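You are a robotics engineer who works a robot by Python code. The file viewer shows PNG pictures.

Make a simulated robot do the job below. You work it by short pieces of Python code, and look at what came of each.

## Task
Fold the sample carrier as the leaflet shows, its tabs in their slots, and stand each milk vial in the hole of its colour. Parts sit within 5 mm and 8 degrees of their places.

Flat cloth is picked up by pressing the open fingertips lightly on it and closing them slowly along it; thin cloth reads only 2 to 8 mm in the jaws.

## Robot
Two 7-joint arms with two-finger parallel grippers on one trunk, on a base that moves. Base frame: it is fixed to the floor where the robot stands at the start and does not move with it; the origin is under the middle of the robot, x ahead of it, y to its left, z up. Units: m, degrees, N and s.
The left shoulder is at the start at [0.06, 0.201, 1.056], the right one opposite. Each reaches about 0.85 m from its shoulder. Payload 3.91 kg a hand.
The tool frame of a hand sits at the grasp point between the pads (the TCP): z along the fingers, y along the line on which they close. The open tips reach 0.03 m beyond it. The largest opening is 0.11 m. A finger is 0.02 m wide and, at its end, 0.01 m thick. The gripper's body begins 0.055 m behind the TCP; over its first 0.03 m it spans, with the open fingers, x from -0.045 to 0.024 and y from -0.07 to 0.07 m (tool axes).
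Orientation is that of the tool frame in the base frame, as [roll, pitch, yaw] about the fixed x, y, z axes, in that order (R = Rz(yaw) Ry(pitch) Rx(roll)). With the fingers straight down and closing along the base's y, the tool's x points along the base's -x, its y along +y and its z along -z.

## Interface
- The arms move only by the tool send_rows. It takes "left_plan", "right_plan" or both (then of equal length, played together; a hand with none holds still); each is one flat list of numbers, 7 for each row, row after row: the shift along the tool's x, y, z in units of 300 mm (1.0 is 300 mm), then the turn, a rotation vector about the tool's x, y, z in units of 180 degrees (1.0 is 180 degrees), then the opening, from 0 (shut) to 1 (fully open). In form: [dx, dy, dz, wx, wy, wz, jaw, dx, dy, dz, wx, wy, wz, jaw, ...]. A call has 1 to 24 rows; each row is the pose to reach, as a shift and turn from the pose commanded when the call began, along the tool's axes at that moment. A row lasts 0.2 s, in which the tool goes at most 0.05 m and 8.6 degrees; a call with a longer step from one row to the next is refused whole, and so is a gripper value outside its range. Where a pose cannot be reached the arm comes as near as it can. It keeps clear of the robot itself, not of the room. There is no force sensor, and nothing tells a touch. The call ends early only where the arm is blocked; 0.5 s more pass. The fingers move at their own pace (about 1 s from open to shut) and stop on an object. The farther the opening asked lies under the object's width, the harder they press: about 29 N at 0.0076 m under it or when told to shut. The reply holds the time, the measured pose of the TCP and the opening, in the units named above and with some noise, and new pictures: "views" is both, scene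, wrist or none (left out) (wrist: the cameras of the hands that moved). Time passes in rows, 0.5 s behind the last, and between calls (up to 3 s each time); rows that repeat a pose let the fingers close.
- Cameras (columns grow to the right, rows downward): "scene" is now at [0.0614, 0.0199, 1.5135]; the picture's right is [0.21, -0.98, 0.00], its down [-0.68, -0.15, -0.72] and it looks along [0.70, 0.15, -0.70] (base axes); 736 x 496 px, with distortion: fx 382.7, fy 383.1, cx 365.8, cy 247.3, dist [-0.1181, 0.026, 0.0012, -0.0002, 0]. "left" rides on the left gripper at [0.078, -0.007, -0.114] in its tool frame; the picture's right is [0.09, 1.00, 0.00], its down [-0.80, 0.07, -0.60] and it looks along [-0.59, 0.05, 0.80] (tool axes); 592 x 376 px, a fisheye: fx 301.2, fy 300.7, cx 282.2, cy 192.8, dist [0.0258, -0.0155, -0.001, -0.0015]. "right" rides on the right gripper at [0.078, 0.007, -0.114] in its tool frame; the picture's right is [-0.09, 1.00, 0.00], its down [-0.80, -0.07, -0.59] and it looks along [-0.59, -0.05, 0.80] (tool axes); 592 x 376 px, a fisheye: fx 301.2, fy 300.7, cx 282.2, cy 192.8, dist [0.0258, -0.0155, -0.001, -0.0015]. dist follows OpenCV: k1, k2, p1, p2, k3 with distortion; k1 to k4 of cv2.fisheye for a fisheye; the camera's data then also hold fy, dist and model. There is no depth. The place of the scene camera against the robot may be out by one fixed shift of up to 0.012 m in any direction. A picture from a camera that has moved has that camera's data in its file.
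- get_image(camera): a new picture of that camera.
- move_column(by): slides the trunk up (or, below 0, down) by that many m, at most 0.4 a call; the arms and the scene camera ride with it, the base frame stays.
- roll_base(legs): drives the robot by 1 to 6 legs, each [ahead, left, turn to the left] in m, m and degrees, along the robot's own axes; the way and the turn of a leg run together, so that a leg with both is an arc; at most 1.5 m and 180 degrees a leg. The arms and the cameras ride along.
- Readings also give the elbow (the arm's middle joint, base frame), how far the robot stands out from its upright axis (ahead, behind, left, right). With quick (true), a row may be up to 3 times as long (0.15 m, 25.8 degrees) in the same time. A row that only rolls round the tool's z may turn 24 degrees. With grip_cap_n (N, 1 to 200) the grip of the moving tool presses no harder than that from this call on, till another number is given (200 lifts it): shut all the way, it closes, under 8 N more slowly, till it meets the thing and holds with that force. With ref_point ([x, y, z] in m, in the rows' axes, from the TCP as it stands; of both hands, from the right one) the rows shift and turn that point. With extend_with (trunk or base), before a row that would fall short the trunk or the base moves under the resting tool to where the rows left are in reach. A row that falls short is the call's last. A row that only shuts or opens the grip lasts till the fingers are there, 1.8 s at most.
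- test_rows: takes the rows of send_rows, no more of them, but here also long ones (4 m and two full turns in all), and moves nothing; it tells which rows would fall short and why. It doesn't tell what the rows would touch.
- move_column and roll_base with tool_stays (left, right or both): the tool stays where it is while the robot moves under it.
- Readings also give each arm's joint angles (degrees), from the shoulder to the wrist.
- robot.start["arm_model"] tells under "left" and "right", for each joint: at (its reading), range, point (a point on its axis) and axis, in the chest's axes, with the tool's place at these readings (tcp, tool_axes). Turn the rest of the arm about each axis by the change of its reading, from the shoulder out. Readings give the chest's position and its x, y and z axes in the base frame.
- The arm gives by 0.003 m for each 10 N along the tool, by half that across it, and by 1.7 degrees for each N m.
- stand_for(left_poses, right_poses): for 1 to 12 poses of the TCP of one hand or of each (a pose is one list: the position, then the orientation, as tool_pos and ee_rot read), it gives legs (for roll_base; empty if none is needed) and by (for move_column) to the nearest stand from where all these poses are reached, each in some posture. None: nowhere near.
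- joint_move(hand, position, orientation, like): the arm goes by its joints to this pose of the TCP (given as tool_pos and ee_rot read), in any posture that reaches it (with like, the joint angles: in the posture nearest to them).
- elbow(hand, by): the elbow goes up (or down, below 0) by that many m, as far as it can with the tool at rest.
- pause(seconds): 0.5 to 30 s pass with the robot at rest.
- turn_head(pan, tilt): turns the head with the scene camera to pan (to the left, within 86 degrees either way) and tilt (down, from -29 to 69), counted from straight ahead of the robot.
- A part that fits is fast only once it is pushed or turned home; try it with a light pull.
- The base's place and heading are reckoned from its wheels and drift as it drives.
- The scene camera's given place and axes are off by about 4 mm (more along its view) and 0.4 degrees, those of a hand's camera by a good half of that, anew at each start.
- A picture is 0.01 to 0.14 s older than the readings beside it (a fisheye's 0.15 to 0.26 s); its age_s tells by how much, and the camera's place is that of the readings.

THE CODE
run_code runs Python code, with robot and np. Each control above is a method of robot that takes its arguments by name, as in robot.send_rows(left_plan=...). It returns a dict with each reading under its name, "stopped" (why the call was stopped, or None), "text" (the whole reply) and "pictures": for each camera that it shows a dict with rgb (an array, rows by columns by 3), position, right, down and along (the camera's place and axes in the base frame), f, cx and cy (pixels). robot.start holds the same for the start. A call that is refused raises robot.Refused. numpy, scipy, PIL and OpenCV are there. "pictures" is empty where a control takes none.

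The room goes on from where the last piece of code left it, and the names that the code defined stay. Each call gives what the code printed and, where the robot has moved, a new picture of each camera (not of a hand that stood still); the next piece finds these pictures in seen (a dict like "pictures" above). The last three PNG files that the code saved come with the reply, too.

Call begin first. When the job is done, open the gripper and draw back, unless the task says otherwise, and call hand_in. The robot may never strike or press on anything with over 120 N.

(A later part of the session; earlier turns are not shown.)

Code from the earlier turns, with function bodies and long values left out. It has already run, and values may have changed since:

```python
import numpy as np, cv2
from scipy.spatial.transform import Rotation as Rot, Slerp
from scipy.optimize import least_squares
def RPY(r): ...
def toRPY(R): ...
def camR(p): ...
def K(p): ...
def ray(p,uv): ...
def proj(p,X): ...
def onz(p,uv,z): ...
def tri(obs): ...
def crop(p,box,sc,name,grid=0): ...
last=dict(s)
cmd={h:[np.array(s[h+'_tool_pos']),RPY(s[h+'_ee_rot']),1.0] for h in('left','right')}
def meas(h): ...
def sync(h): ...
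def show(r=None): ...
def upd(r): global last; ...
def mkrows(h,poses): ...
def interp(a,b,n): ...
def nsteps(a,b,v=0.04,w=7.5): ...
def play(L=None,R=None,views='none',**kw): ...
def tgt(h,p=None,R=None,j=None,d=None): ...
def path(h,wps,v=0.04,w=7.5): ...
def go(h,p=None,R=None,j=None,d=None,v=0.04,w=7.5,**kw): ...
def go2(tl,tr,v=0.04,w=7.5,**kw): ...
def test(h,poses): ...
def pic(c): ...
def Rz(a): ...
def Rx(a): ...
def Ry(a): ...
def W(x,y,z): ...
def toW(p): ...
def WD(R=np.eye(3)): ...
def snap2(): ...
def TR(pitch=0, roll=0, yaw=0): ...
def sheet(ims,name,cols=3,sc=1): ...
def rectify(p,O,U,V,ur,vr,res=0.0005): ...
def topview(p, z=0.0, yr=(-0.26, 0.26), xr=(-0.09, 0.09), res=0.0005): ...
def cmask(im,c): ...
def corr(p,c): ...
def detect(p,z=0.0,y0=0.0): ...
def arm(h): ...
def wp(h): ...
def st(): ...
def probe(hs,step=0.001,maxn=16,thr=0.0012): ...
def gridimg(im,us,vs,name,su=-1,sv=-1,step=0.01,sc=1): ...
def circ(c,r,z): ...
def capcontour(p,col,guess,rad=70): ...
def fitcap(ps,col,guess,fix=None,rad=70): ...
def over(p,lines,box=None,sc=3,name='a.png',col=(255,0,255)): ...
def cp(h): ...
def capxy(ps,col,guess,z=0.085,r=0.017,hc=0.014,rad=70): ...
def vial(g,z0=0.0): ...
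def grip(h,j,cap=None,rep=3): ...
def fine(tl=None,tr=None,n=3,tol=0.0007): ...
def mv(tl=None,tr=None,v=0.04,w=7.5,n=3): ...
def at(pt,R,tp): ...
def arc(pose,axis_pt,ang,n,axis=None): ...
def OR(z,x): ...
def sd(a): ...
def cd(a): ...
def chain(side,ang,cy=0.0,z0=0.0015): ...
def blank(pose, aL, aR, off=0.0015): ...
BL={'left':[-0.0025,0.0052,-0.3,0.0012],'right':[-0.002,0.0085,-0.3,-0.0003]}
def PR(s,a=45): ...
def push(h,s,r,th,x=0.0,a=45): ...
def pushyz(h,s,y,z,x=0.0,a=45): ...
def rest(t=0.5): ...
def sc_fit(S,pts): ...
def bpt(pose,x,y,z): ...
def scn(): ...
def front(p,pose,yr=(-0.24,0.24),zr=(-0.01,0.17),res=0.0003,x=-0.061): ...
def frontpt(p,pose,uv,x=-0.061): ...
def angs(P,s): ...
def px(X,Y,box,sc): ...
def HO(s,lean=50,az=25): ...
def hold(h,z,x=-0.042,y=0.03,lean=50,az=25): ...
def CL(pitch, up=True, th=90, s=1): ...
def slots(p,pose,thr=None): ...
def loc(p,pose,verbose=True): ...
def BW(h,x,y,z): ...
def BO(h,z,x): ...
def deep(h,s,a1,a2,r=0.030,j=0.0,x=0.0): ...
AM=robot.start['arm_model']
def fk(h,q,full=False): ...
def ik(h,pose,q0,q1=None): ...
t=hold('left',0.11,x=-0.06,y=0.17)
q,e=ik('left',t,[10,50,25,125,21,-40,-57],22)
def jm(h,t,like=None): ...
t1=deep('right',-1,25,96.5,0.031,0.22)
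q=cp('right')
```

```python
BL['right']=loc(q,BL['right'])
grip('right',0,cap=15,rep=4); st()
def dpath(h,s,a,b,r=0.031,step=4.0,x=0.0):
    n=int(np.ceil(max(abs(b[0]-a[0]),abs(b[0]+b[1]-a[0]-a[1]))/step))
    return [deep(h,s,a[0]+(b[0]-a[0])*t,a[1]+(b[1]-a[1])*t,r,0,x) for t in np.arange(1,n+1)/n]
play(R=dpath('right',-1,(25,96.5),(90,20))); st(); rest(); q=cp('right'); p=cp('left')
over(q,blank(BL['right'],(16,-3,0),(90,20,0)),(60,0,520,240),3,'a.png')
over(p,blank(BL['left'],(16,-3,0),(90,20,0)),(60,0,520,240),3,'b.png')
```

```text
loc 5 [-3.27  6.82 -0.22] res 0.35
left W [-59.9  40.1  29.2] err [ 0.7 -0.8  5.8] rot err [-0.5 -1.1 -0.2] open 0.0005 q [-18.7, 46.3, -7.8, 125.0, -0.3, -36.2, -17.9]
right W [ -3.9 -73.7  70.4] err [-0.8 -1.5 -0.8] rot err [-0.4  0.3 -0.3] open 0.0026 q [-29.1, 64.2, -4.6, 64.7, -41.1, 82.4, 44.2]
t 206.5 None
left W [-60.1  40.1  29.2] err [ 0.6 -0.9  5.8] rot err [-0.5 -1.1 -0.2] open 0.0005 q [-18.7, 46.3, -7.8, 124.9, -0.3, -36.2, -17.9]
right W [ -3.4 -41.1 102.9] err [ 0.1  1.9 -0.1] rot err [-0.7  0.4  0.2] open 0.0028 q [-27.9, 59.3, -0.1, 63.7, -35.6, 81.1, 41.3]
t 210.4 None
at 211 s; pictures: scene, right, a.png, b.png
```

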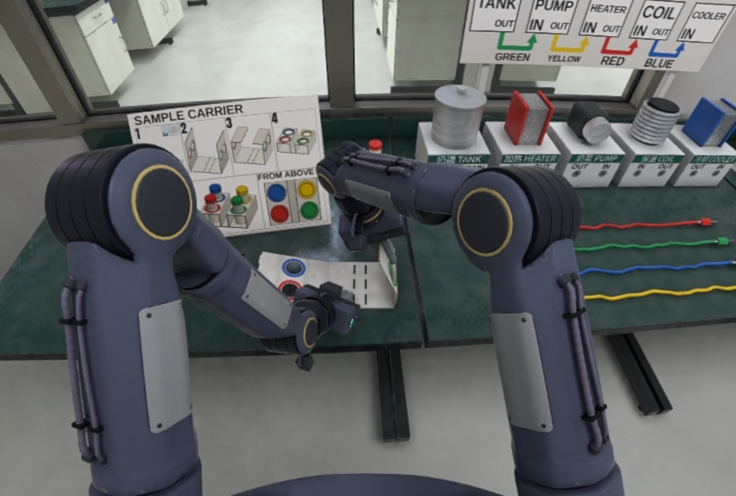

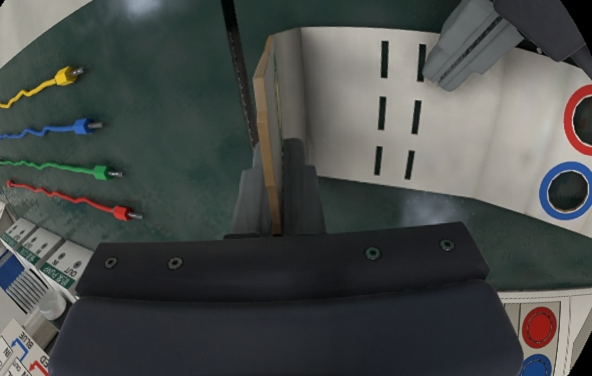

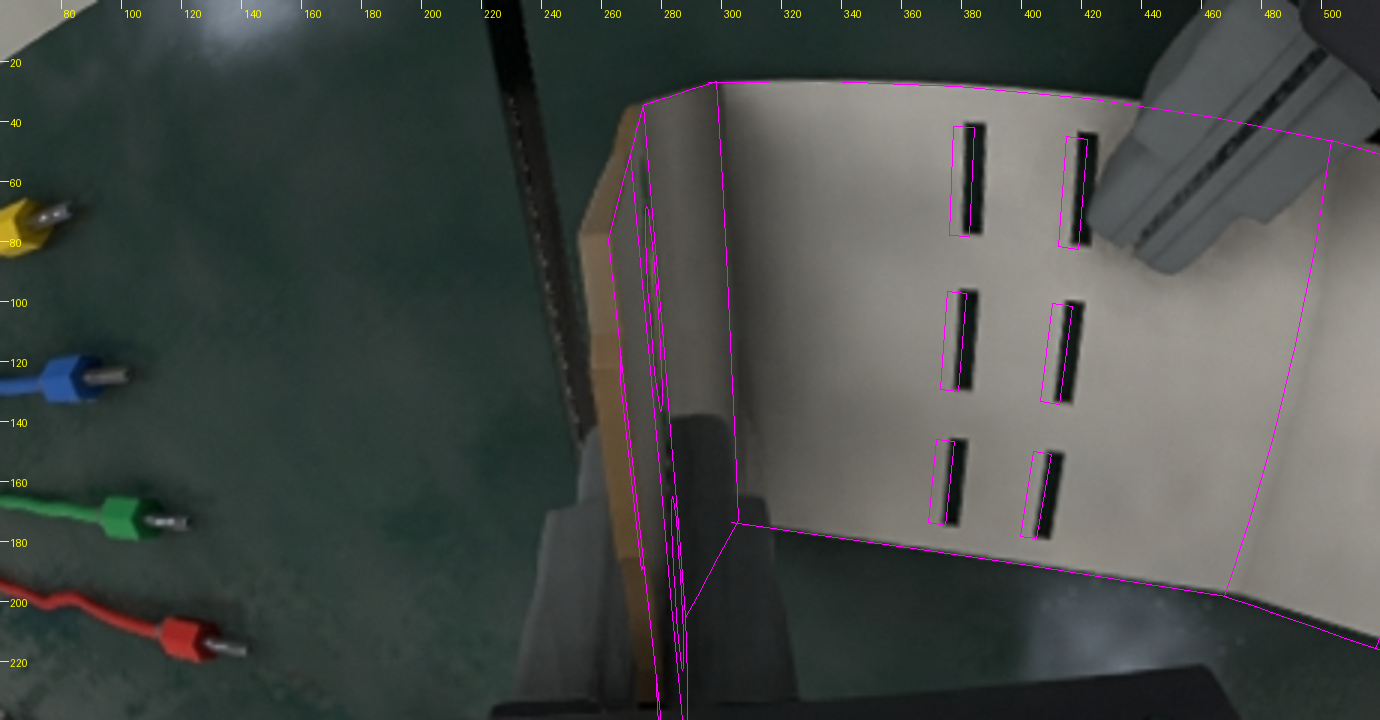

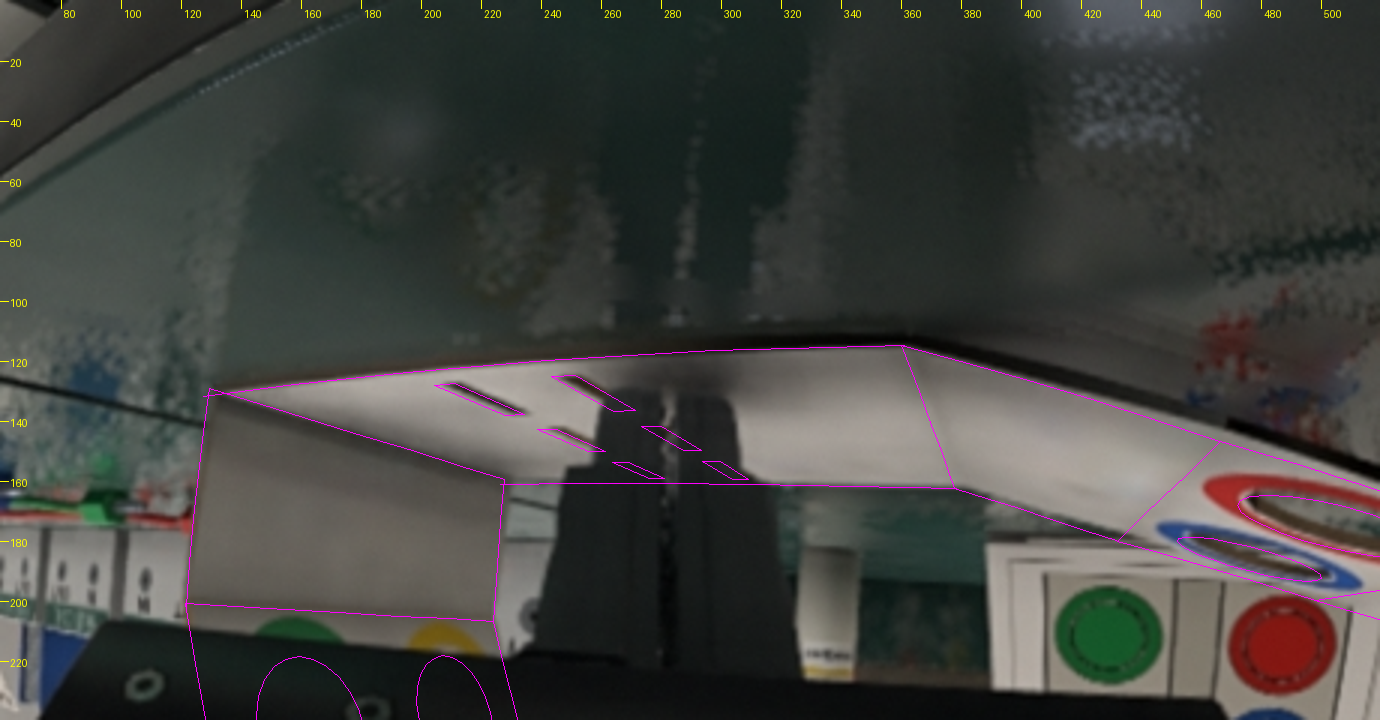

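```python
play(R=dpath('right',-1,(90,20),(128,-20))); st(); rest(); q1_=cp('right')
play(R=dpath('right',-1,(128,-20),(92,0))); 
grip('right',0.6,rep=4); rest(1.0)
q=cp('right'); p=cp('left'); S=scn(); st()
over(q,blank(BL['right'],(16,-3,0),(92,0,0)),(60,0,520,240),3,'a.png')
over(p,blank(BL['left'],(16,-3,0),(92,0,0)),(60,60,360,260),4,'b.png')
over(q1_,blank(BL['right'],(16,-3,0),(128,-20,0)),(60,0,520,240),3,'c.png')
```

```text
left W [-60.1  40.3  29.2] err [ 0.5 -0.7  5.8] rot err [-0.5 -1.1 -0.3] open 0.0005 q [-18.7, 46.3, -7.8, 124.9, -0.3, -36.2, -17.9]
right W [ -3.7 -14.7  96.5] err [-0.3  2.   2.5] rot err [-0.4  0.4  0.2] open 0.0028 q [-28.9, 61.9, 0.9, 60.9, -34.0, 80.8, 42.3]
t 213.1 None
left W [-59.9  40.   29.2] err [ 0.7 -0.9  5.8] rot err [-0.5 -1.1 -0.2] open 0.0005 q [-18.7, 46.3, -7.8, 124.9, -0.3, -36.2, -17.9]
right W [ -3.6 -59.6 104.7] err [-0.1  0.5 -1.9] rot err [-0.1  0.3  0.2] open 0.066 q [-17.3, 50.7, 6.2, 72.6, -27.4, 68.2, 34.6]
t 218.8 None
at 219 s; pictures: scene, right, a.png, b.png, c.png
```

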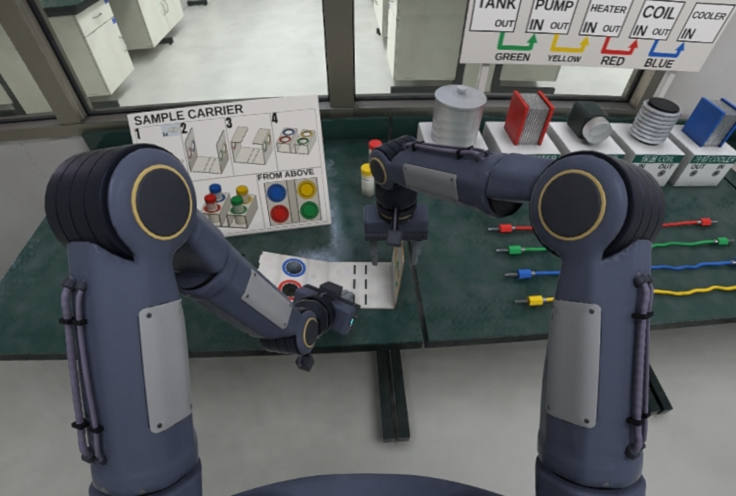

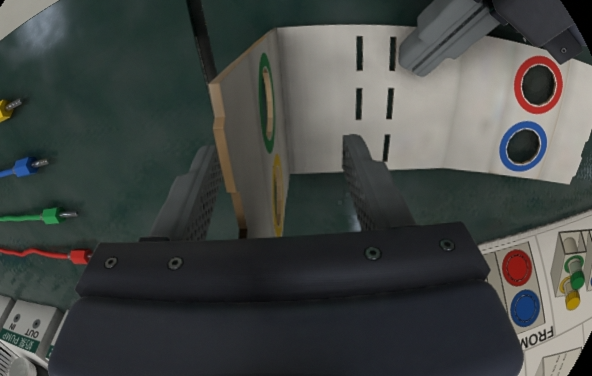

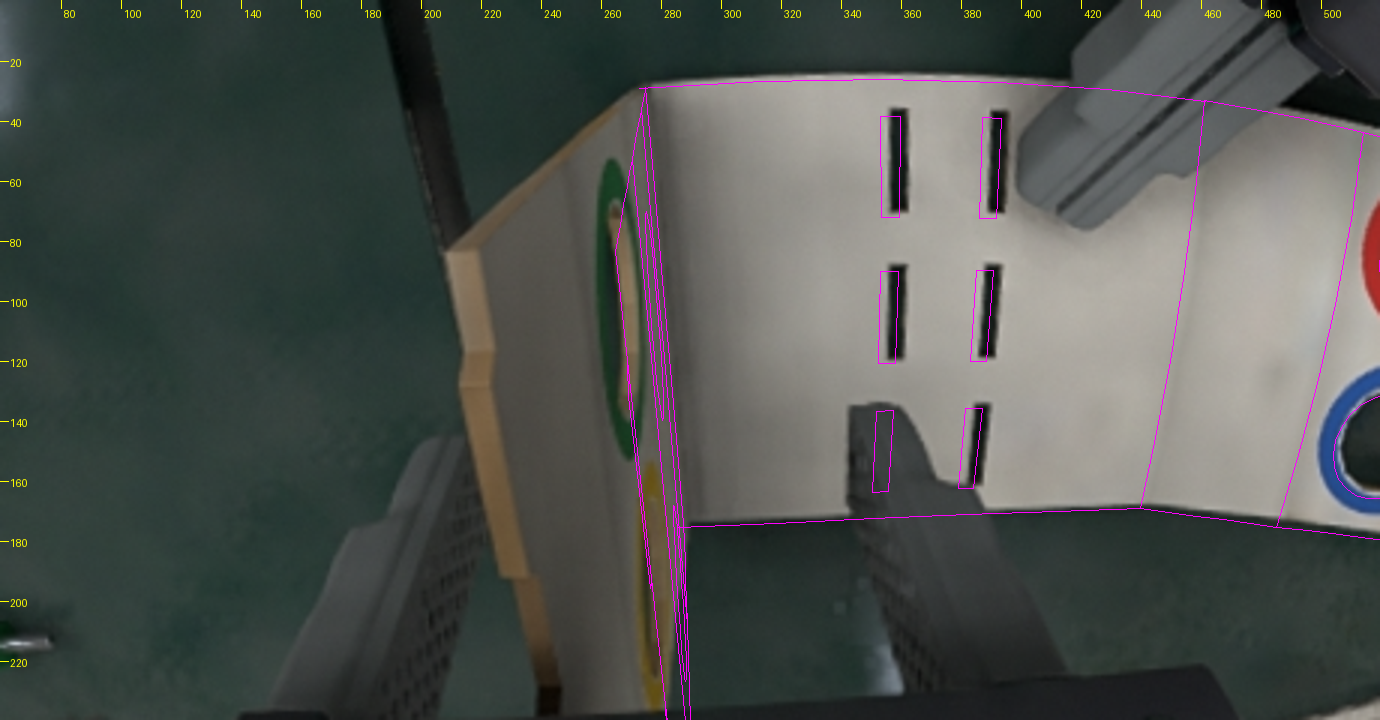

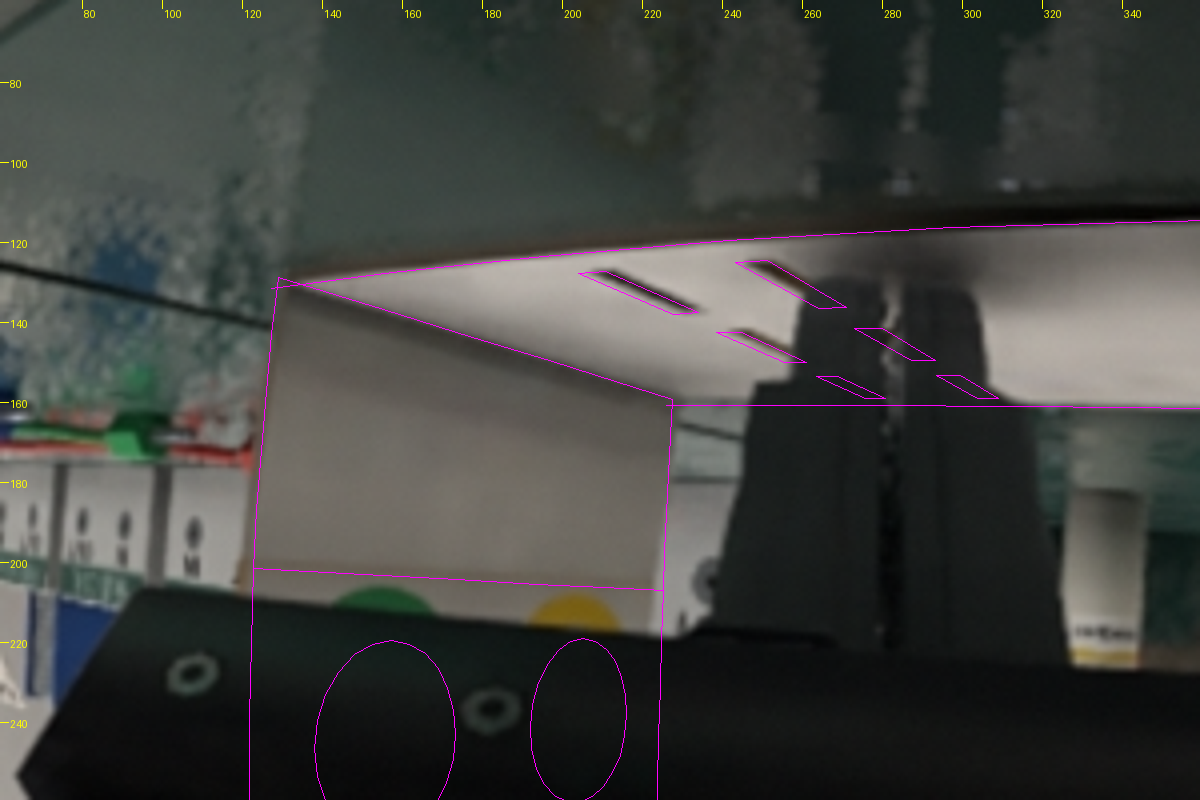

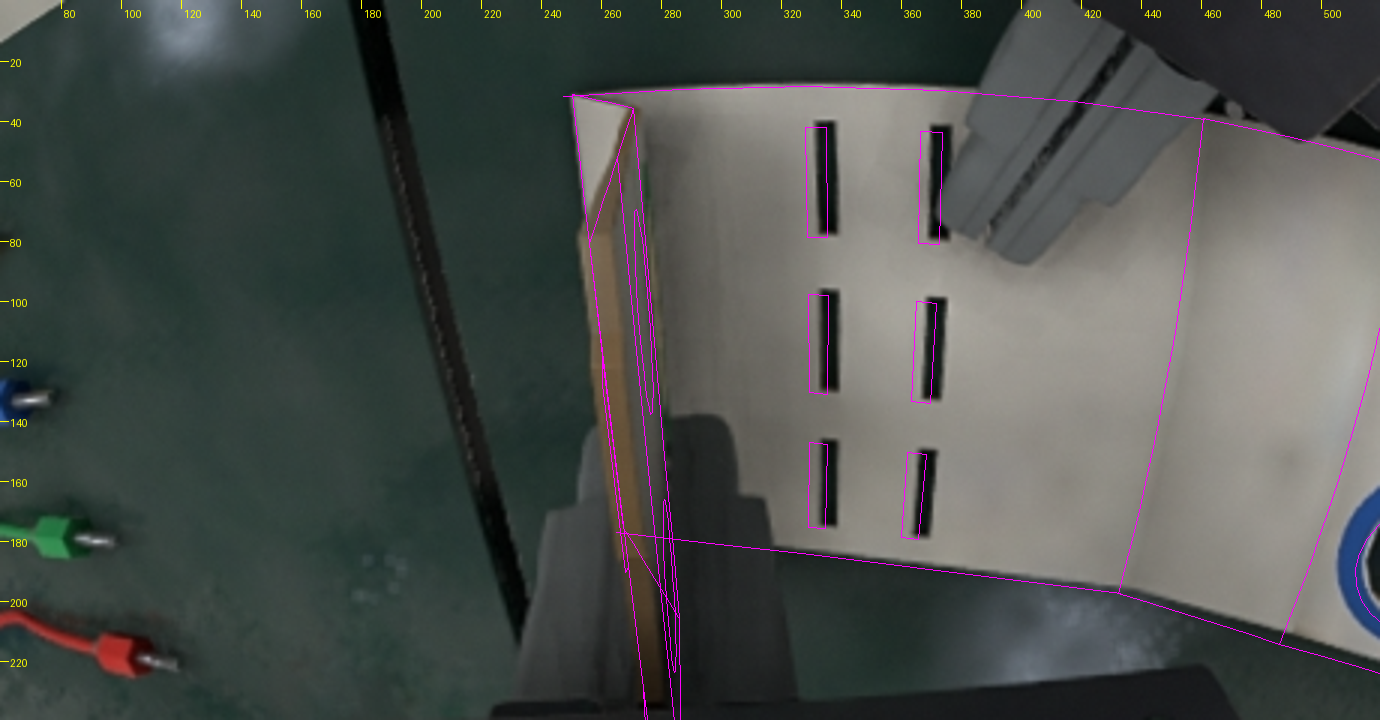

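```python
sync('right'); go('right',d=[0,0,0.11],v=0.02)
go('left',d=[0,0,0.03],v=0.01)
mv(tgt('left',W(-0.05,0.2,0.15),TR(20,0,-40),0),None,n=0)
mv(None,tgt('right',W(-0.12,-0.14,0.23),TR(15,0,10),0),n=0)
th=hold('right',0.12,x=-0.11,y=-0.15,lean=55,az=10)
mv(None,th,n=0); st(); print(toW(last['right_elbow']))
q=last['right_joint angles']
for q1 in(-20,0,20,35):
    q,e=ik('right',th,q,q1); print(np.round(q),round(e,2),'elbow',toW(fk('right',q,True)[2][3]))
```

```text
left W [-49.5 203.1 149.8] err [ 0.5  3.1 -0.2] rot err [-0.1 -0.1  0.1] open 0.0005 q [0.2, 21.3, -1.0, 100.8, -8.9, 42.7, -37.9]
right W [-131.  -148.6  145. ] err [ 0.8 -2.1 -0.4] rot err [ 0.1 -0.1  0.3] open 0.0001 q [-6.2, 13.3, 9.3, 143.7, -148.5, 33.9, 138.5]
t 227.4 None
[-0.4144 -0.3169  0.5199]
[ -20.   14.   -5.  143. -151.   33.  143.] 0.0 elbow [-0.4153 -0.2992  0.524 ]
[  -0.   14.   17.  143. -145.   36.  135.] 0.0 elbow [-0.4074 -0.3249  0.5138]
[  20.   17.   39.  143. -140.   40.  126.] 0.0 elbow [-0.3967 -0.3557  0.4975]
[  35.   23.   57.  143. -135.   45.  117.] 0.0 elbow [-0.3826 -0.3908  0.4721]
at 227 s; pictures: scene, right, left
```

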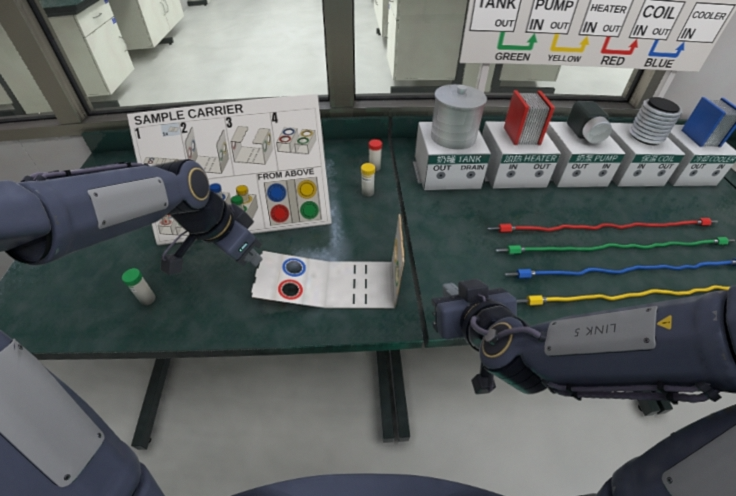

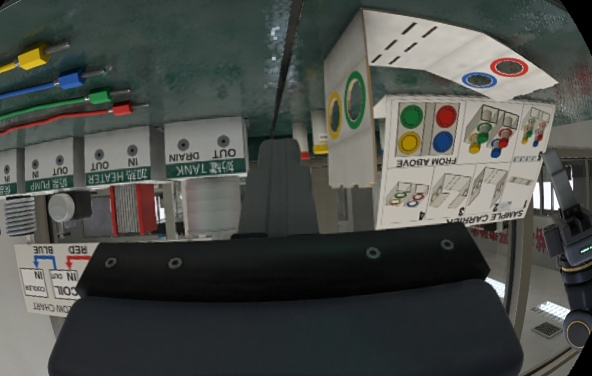

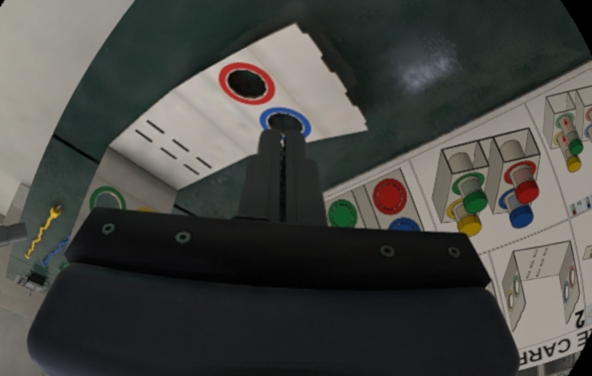

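```python
HK=dict(lean=55,az=10)
w1=hold('right',0.09,x=-0.11,y=-0.02,**HK); w2=hold('right',0.03,x=-0.046,y=-0.02,**HK); w3=hold('right',0.009,x=-0.046,y=-0.02,**HK)
print(test('right',[w1,w2,w3]))
mv(None,w1,n=0); st(); print(toW(last['right_elbow']))
rest(); q=cp('right'); 
mv(None,w2,n=0,v=0.02); mv(None,w3,v=0.01); st(); print(toW(last['right_elbow']))
lg=probe(['right'],thr=0.0045); st()
over(q,blank(BL['right'],(16,-3,0),(89,-4,0)),(60,0,560,260),2.8,'a.png')
t1=pushyz('left',1,0.235,0.09,x=0.01,a=40); t2=pushyz('left',1,0.234,0.022,x=0.01,a=40)
print(test('left',[t1,t2]))
mv(t1,None,n=0); rest(); p=cp('left'); S=scn(); print(capxy([S],'green',(-0.05,0.457)))
```

```text
every row is in reach
left W [-49.3 203.4 149.4] err [ 0.7  3.4 -0.6] rot err [0.1 0.1 0.2] open 0.0005 q [0.2, 21.3, -0.9, 100.9, -9.0, 42.6, -37.8]
right W [-130.1  -11.2  113.9] err [ 1.7  5.2 -1.5] rot err [-0.1 -0.  -0.4] open 0.0001 q [-27.2, 37.6, 15.7, 133.0, -126.0, 54.8, 137.9]
t 228.7 None
[-0.3107 -0.2129  0.4901]
left W [-49.3 203.3 149.5] err [ 0.7  3.3 -0.5] rot err [-0.1 -0.1  0.2] open 0.0005 q [0.2, 21.2, -0.9, 100.9, -9.0, 42.7, -37.8]
right W [-69.  -17.1  33.8] err [-1.2 -0.6 -0.6] rot err [-0.2  0.3  0. ] open 0.0001 q [-18.5, 53.6, 11.0, 123.1, -143.9, 55.6, 143.6]
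t 232.9 None
[-0.2344 -0.2023  0.4242]
right [(33.4, 32.4), (32.4, 31.8), (31.4, 30.9), (30.4, 28.8), (29.4, 29.2), (28.4, 28.0), (27.4, 28.0), (26.4, 27.0), (25.4, 26.9), (24.4, 26.7), (23.4, 26.5), (22.4, 26.7)]
left W [-49.6 203.4 149.4] err [ 0.4  3.4 -0.6] rot err [-0.1 -0.   0.3] open 0.0005 q [0.2, 21.4, -0.9, 100.8, -8.9, 42.6, -37.9]
right W [-67.3 -15.   26.7] err [0.5 1.4 4.3] rot err [ 0.1 -0.8  0.1] open 0.0001 q [-17.9, 55.5, 11.0, 122.7, -146.2, 57.7, 144.9]
t 238.5 None
every row is in reach
(array([-0.0438,  0.4658]), np.float64(0.5556750336108757))
at 242 s; pictures: scene, right, left, a.png
```

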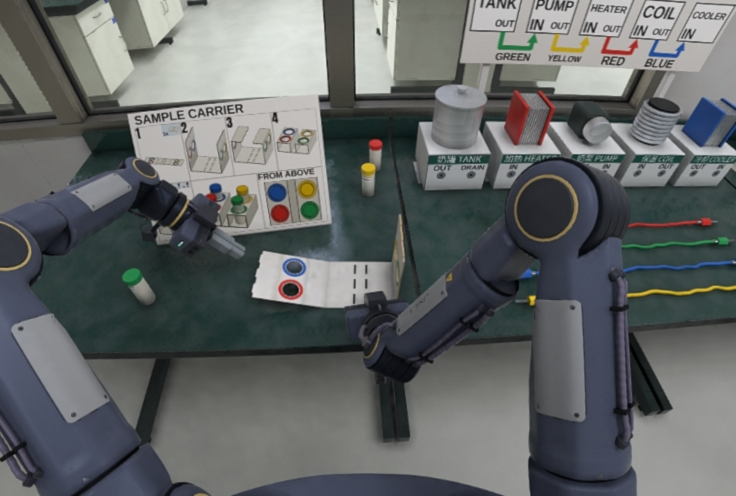

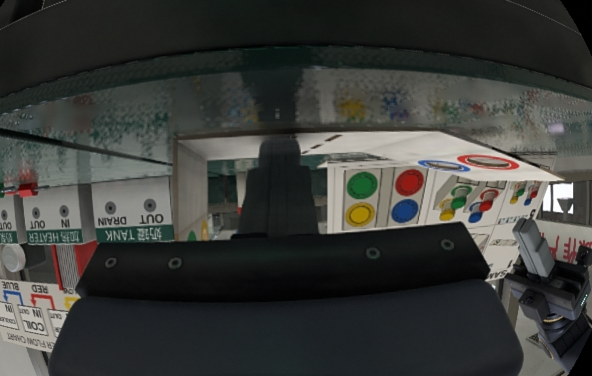

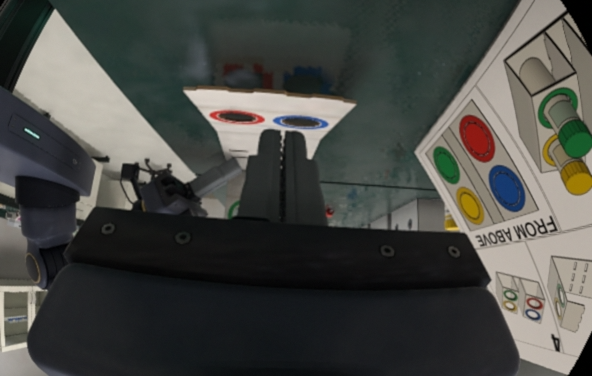

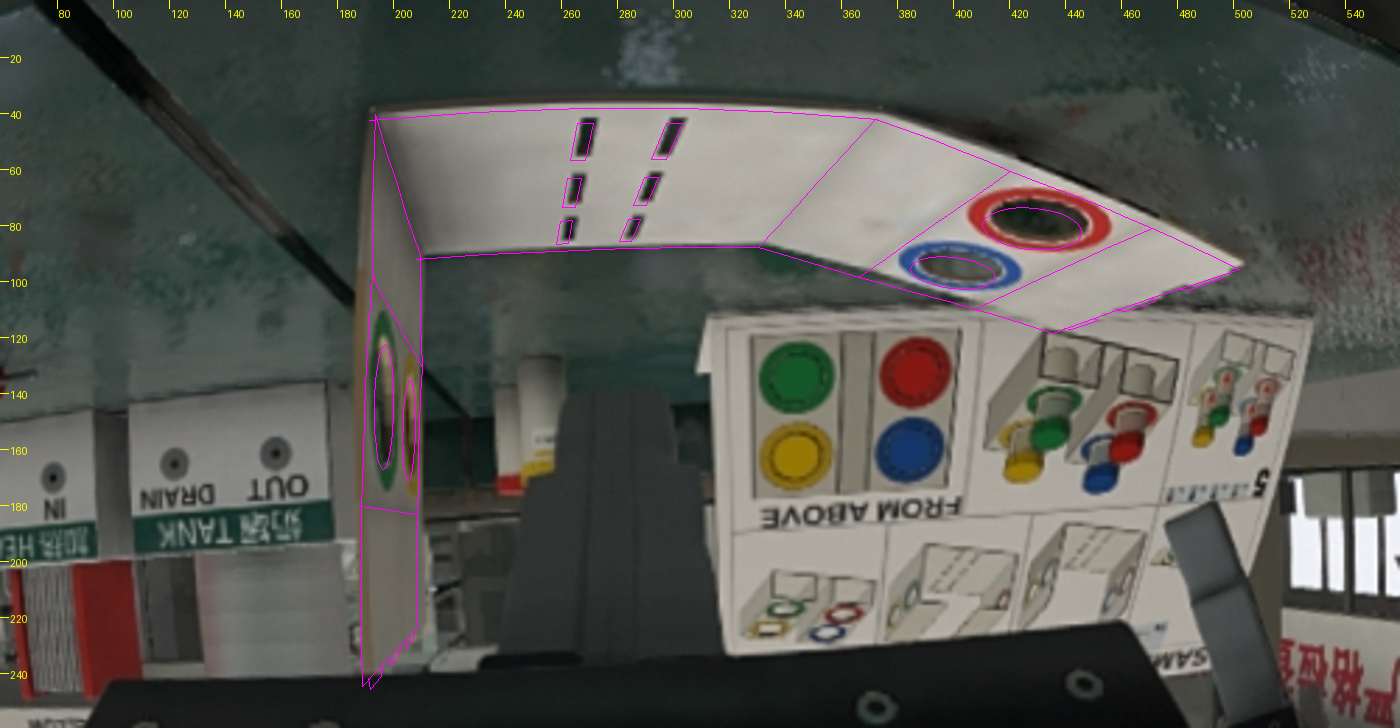

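```python
mv(t2,None,v=0.015); st()
play(L=path('left',[pushyz('left',1,0.206,0.022,x=0.01,a=40)],v=0.006)); rest(); p=cp('left')
wps=[push('left',1,0.137+0.002*(th>50),th,x=0.01,a=40) for th in range(10,41,3)]
play(L=path('left',wps,v=0.01)); rest(); S=scn(); st()
crop(p,(120,40,460,240),3,'a.png')
gridimg(*front(S,BL['scene'],res=0.00035),'b.png')
```

```text
left W [  5.5 265.2  36.4] err [-0.9  0.3 -2.2] rot err [-0.5 -0.2  0.4] open 0.0005 q [32.0, 52.0, 18.9, 68.7, 4.9, 67.4, -111.2]
right W [-66.7 -14.4  28. ] err [1.2 2.  5.6] rot err [ 0.1 -0.9  0.2] open 0.0001 q [-17.9, 55.5, 11.0, 122.8, -146.1, 57.7, 144.9]
t 244.9 None
left W [  5.9 208.2 104.3] err [-0.5  0.9 -0.6] rot err [-0.6 -0.2  0.2] open 0.0005 q [25.8, 44.7, 20.8, 73.9, 6.2, 66.7, -102.7]
right W [-66.6 -14.6  28. ] err [1.2 1.9 5.6] rot err [ 0.1 -0.9  0.2] open 0.0001 q [-17.9, 55.5, 11.0, 122.8, -146.1, 57.7, 144.9]
t 249.8 None
at 250 s; pictures: scene, left, a.png, b.png
```

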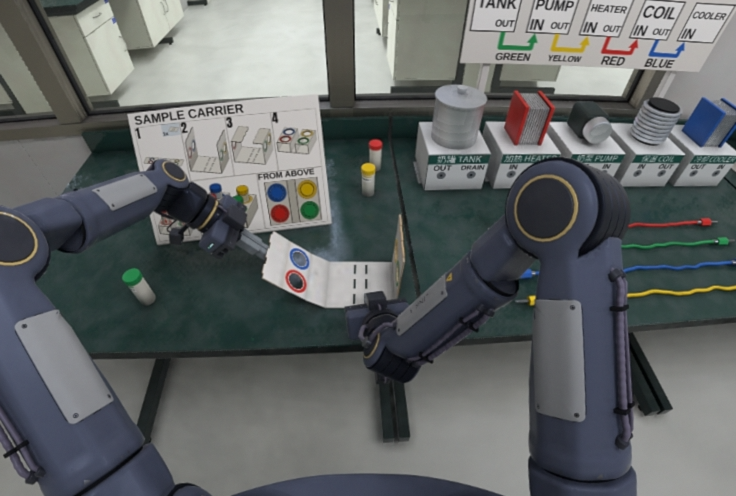

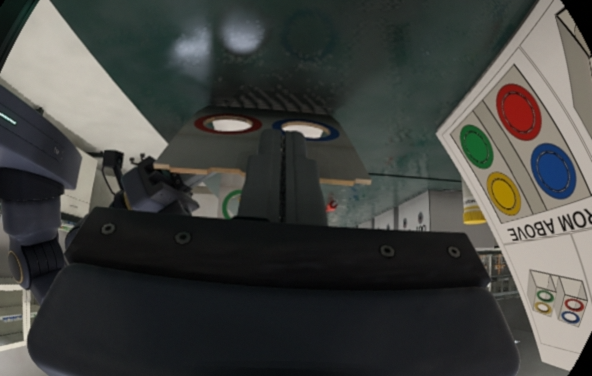

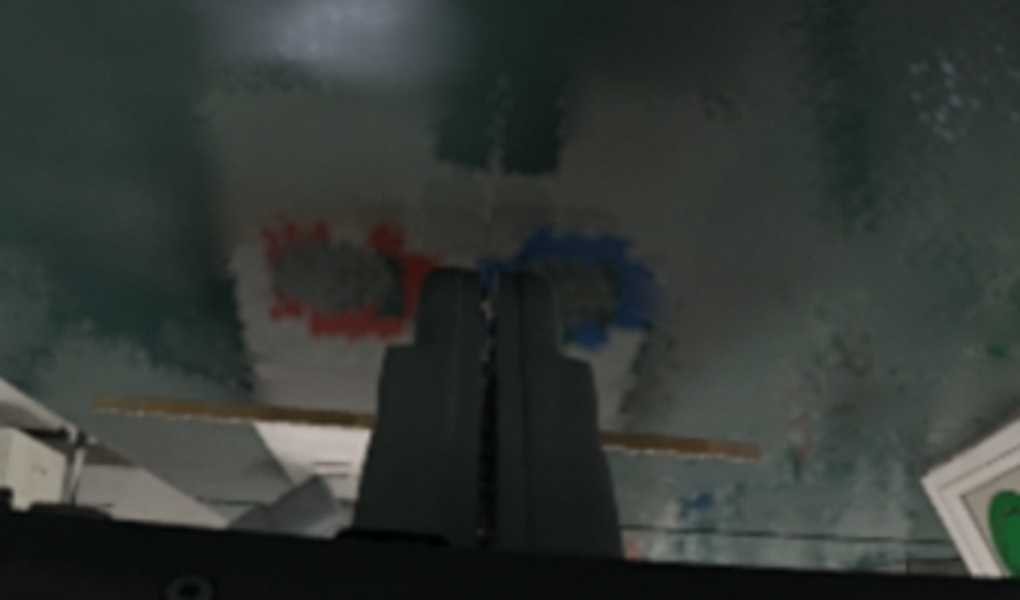

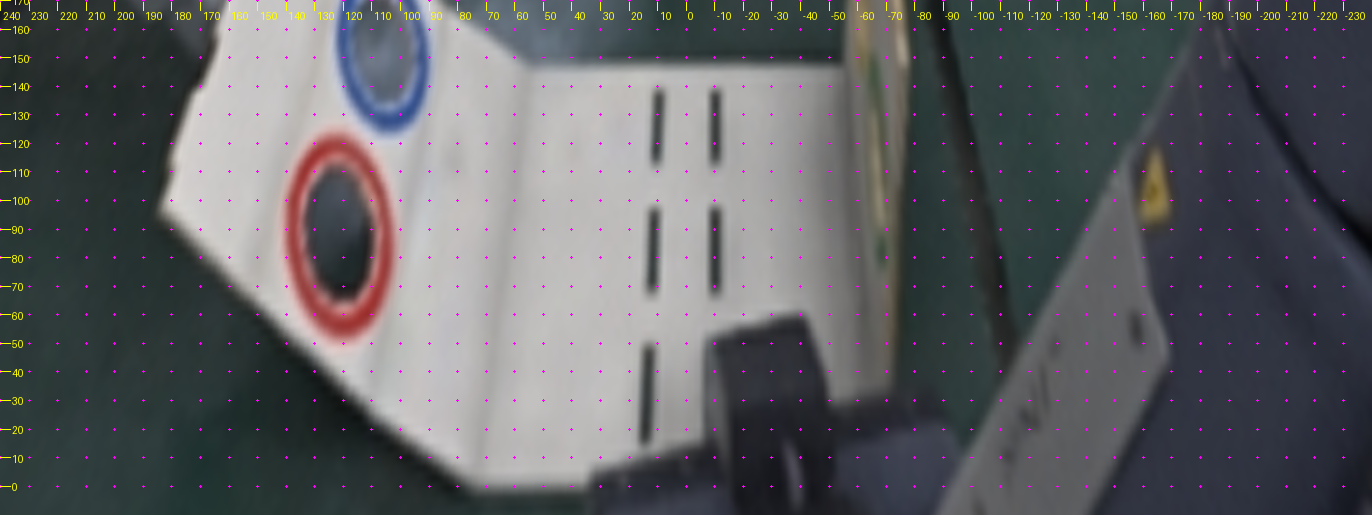

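```python
play(L=path('left',[push('left',1,0.137+0.002*(th>50),th,x=0.01,a=40) for th in range(43,74,3)],v=0.01)); rest(); S=scn()
gridimg(*front(S,BL['scene'],res=0.00035),'a.png')
play(L=path('left',[push('left',1,0.139,th,x=0.01,a=40) for th in range(70,32,-4)],v=0.012))
play(L=path('left',[pushyz('left',1,0.235,0.075,x=0.01,a=40),pushyz('left',1,0.25,0.14,x=0.01,a=40)],v=0.015)); rest(); S=scn(); st()
gridimg(*front(S,BL['scene'],res=0.00035),'b.png')
```

```text
left W [  5.9 283.1 156.1] err [-0.5  2.2 -0.5] rot err [-0.5 -0.3  0.5] open 0.0005 q [30.5, 42.5, 21.2, 63.1, 5.8, 81.0, -104.9]
right W [-66.6 -14.6  28. ] err [1.2 1.9 5.6] rot err [ 0.1 -0.9  0.2] open 0.0001 q [-17.9, 55.5, 11.0, 122.8, -146.1, 57.7, 144.9]
t 258.1 None
at 258 s; pictures: scene, left, a.png, b.png
```

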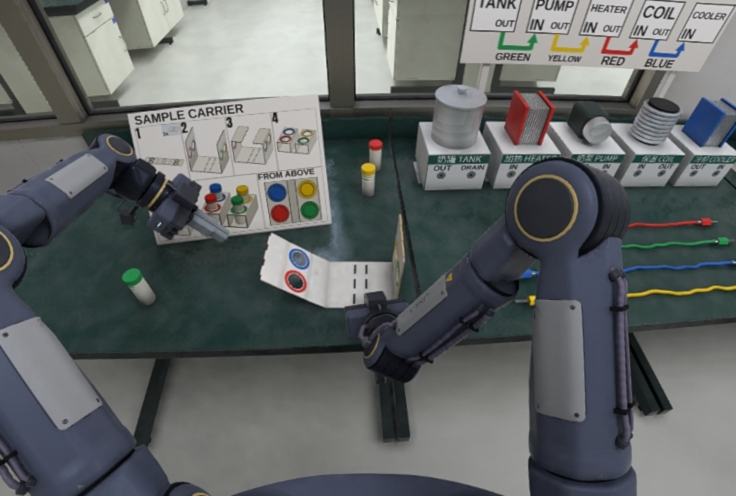

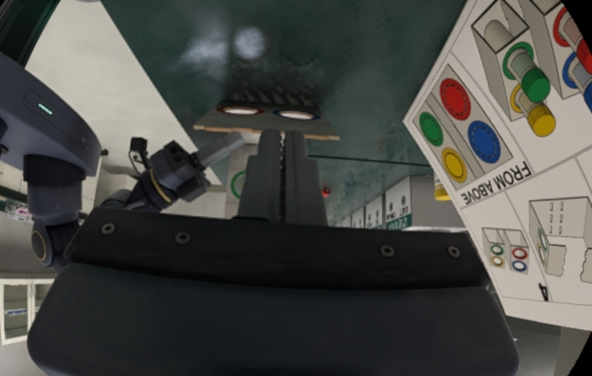

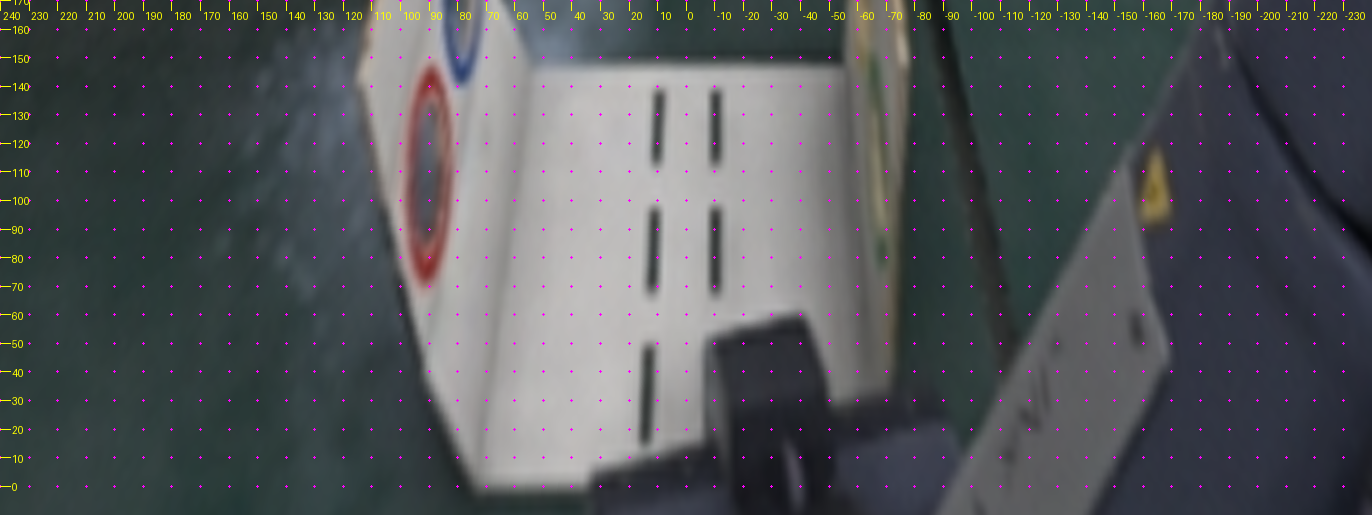

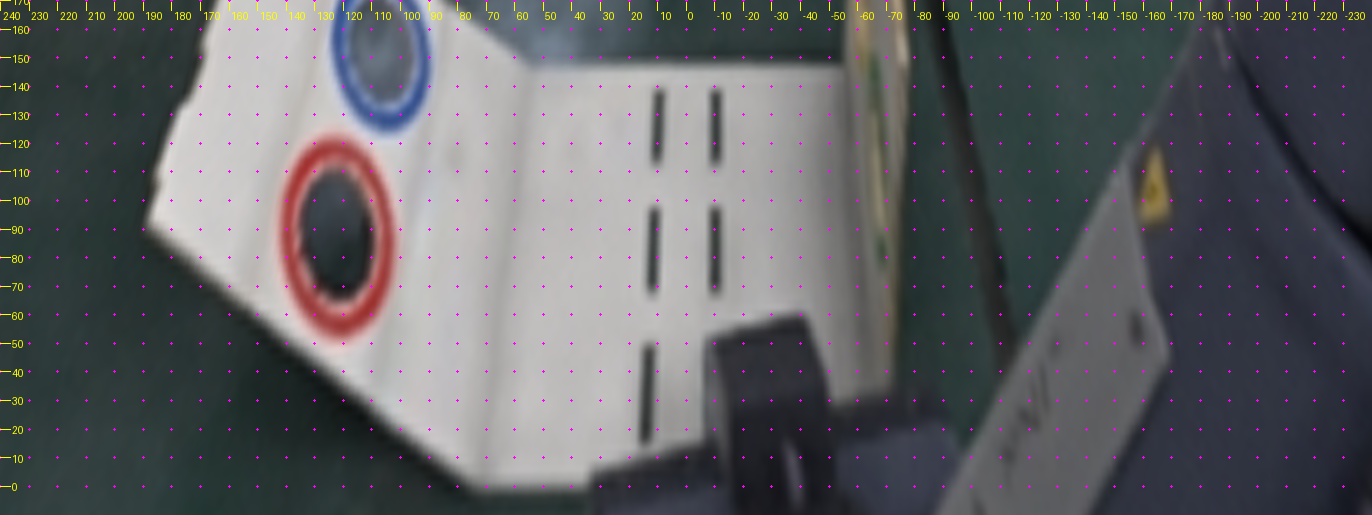

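```python
A1=38.4
t0=deep('left',1,A1,0,0.125,0.25); t00=(t0[0]+np.array([0,0,0.04]),t0[1],t0[2])
print(test('left',[t00,t0,deep('left',1,A1,0,0.031)]+[deep('left',1,a,b,0.031) for a,b in((60,0),(90,0),(128,-26),(92,14),(90,0))]))
mv(t00,None,n=0,v=0.02); mv(t0,None,v=0.015); st(); rest(); p=cp('left')
pl=loc(p,BL['left'])
over(p,blank(pl,(A1,0,0),(89,-4,0)),(0,0,460,240),3,'a.png')
```

```text
every row is in reach
left W [ -3.5 232.  124.1] err [-1.4 -0.2 -2. ] rot err [-0.1 -0.1  0.1] open 0.0276 q [22.6, 43.7, 5.4, 71.2, 26.7, 77.5, -27.3]
right W [-66.6 -14.6  28. ] err [1.2 1.9 5.6] rot err [ 0.1 -0.9  0.2] open 0.0001 q [-17.9, 55.4, 11.0, 122.8, -146.1, 57.6, 144.9]
t 263.3 None
loc 5 [-6.27  8.36 -0.38] res 1.91
at 264 s; pictures: scene, left, a.png
```

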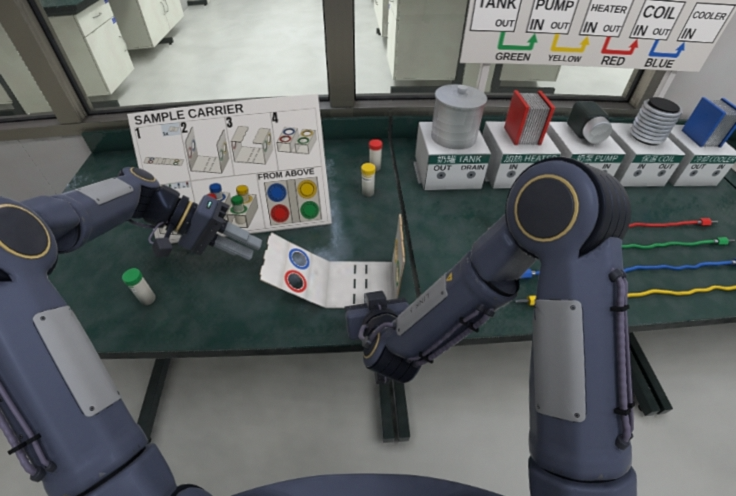

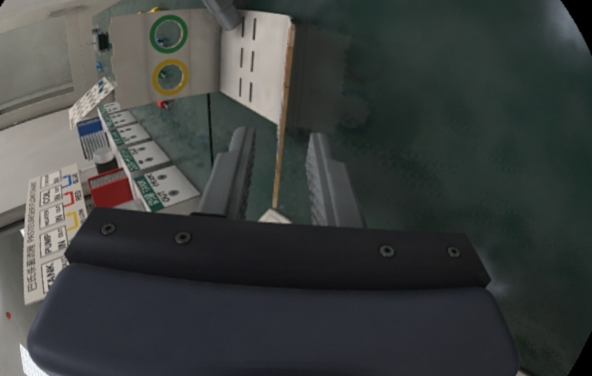

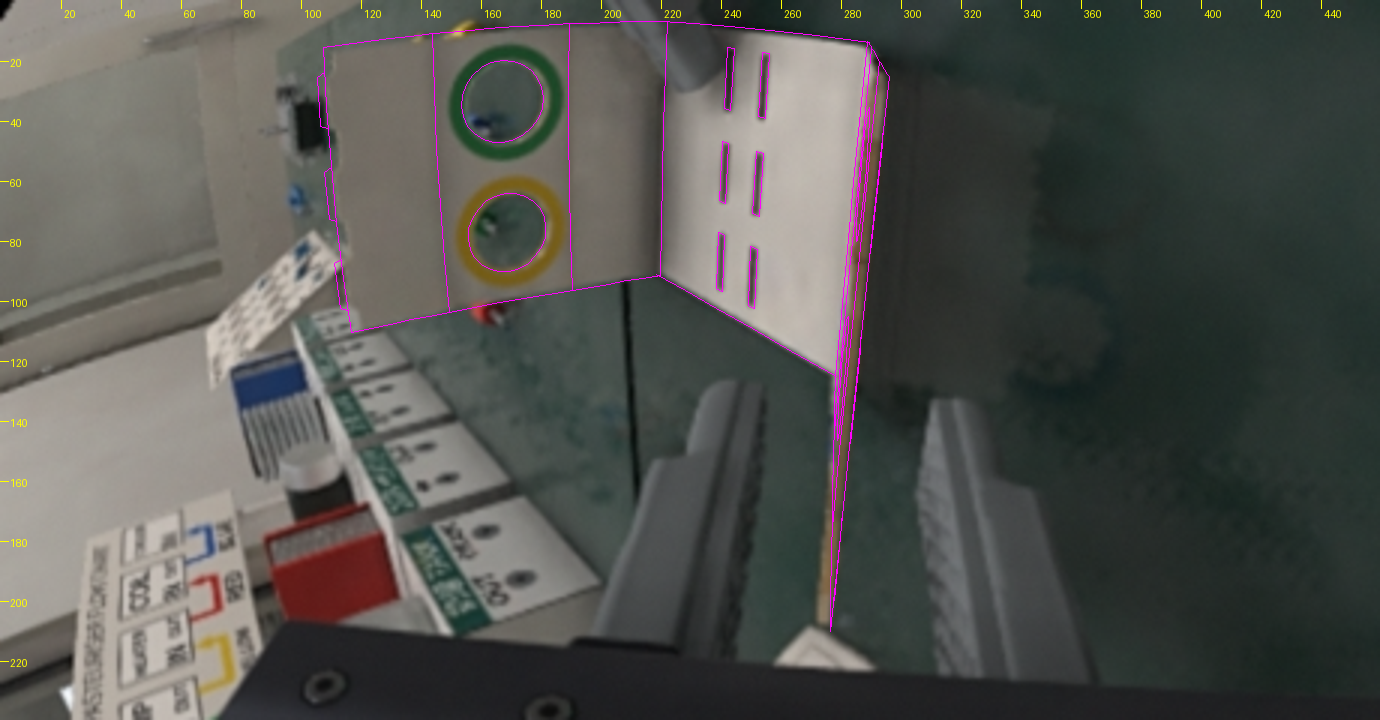

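```python
BL['left']=[-0.0045,0.0056,-0.35,0.0012]
mv(deep('left',1,A1,0,0.031,0.22),None,v=0.012); st()
grip('left',0,cap=15,rep=4); print(last['left_opening'])
play(L=dpath('left',1,(A1,0),(90,0))); st(); rest(); p=cp('left')
pl=loc(p,BL['left'])
over(p,blank(pl,(90,0,0),(89,-4,0)),(0,0,460,240),3,'a.png')
```

```text
left W [ -3.1 157.8  67.8] err [ 0.5 -2.4  0.1] rot err [ 0.1 -0.  -0.1] open 0.0247 q [18.4, 48.9, 7.0, 78.2, 28.1, 64.2, -28.7]
right W [-66.6 -14.7  28. ] err [1.2 1.8 5.6] rot err [ 0.1 -0.9  0.2] open 0.0001 q [-17.9, 55.4, 11.0, 122.8, -146.1, 57.6, 144.9]
t 267.9 None
0.0028
left W [ -3.9  75.7 108.4] err [ 0.1 -0.6  0.2] rot err [ 0.2 -0.  -0.2] open 0.0028 q [-27.2, 47.7, -17.6, 76.3, -7.6, 62.5, 17.8]
right W [-66.4 -16.6  28.6] err [ 1.5 -0.1  6.2] rot err [ 0.2 -1.1 -0. ] open 0.0001 q [-18.0, 55.3, 11.0, 122.9, -146.1, 57.8, 144.9]
t 273.1 None
loc 5 [-3.48  5.23 -0.58] res 0.34
at 274 s; pictures: scene, left, a.png
```

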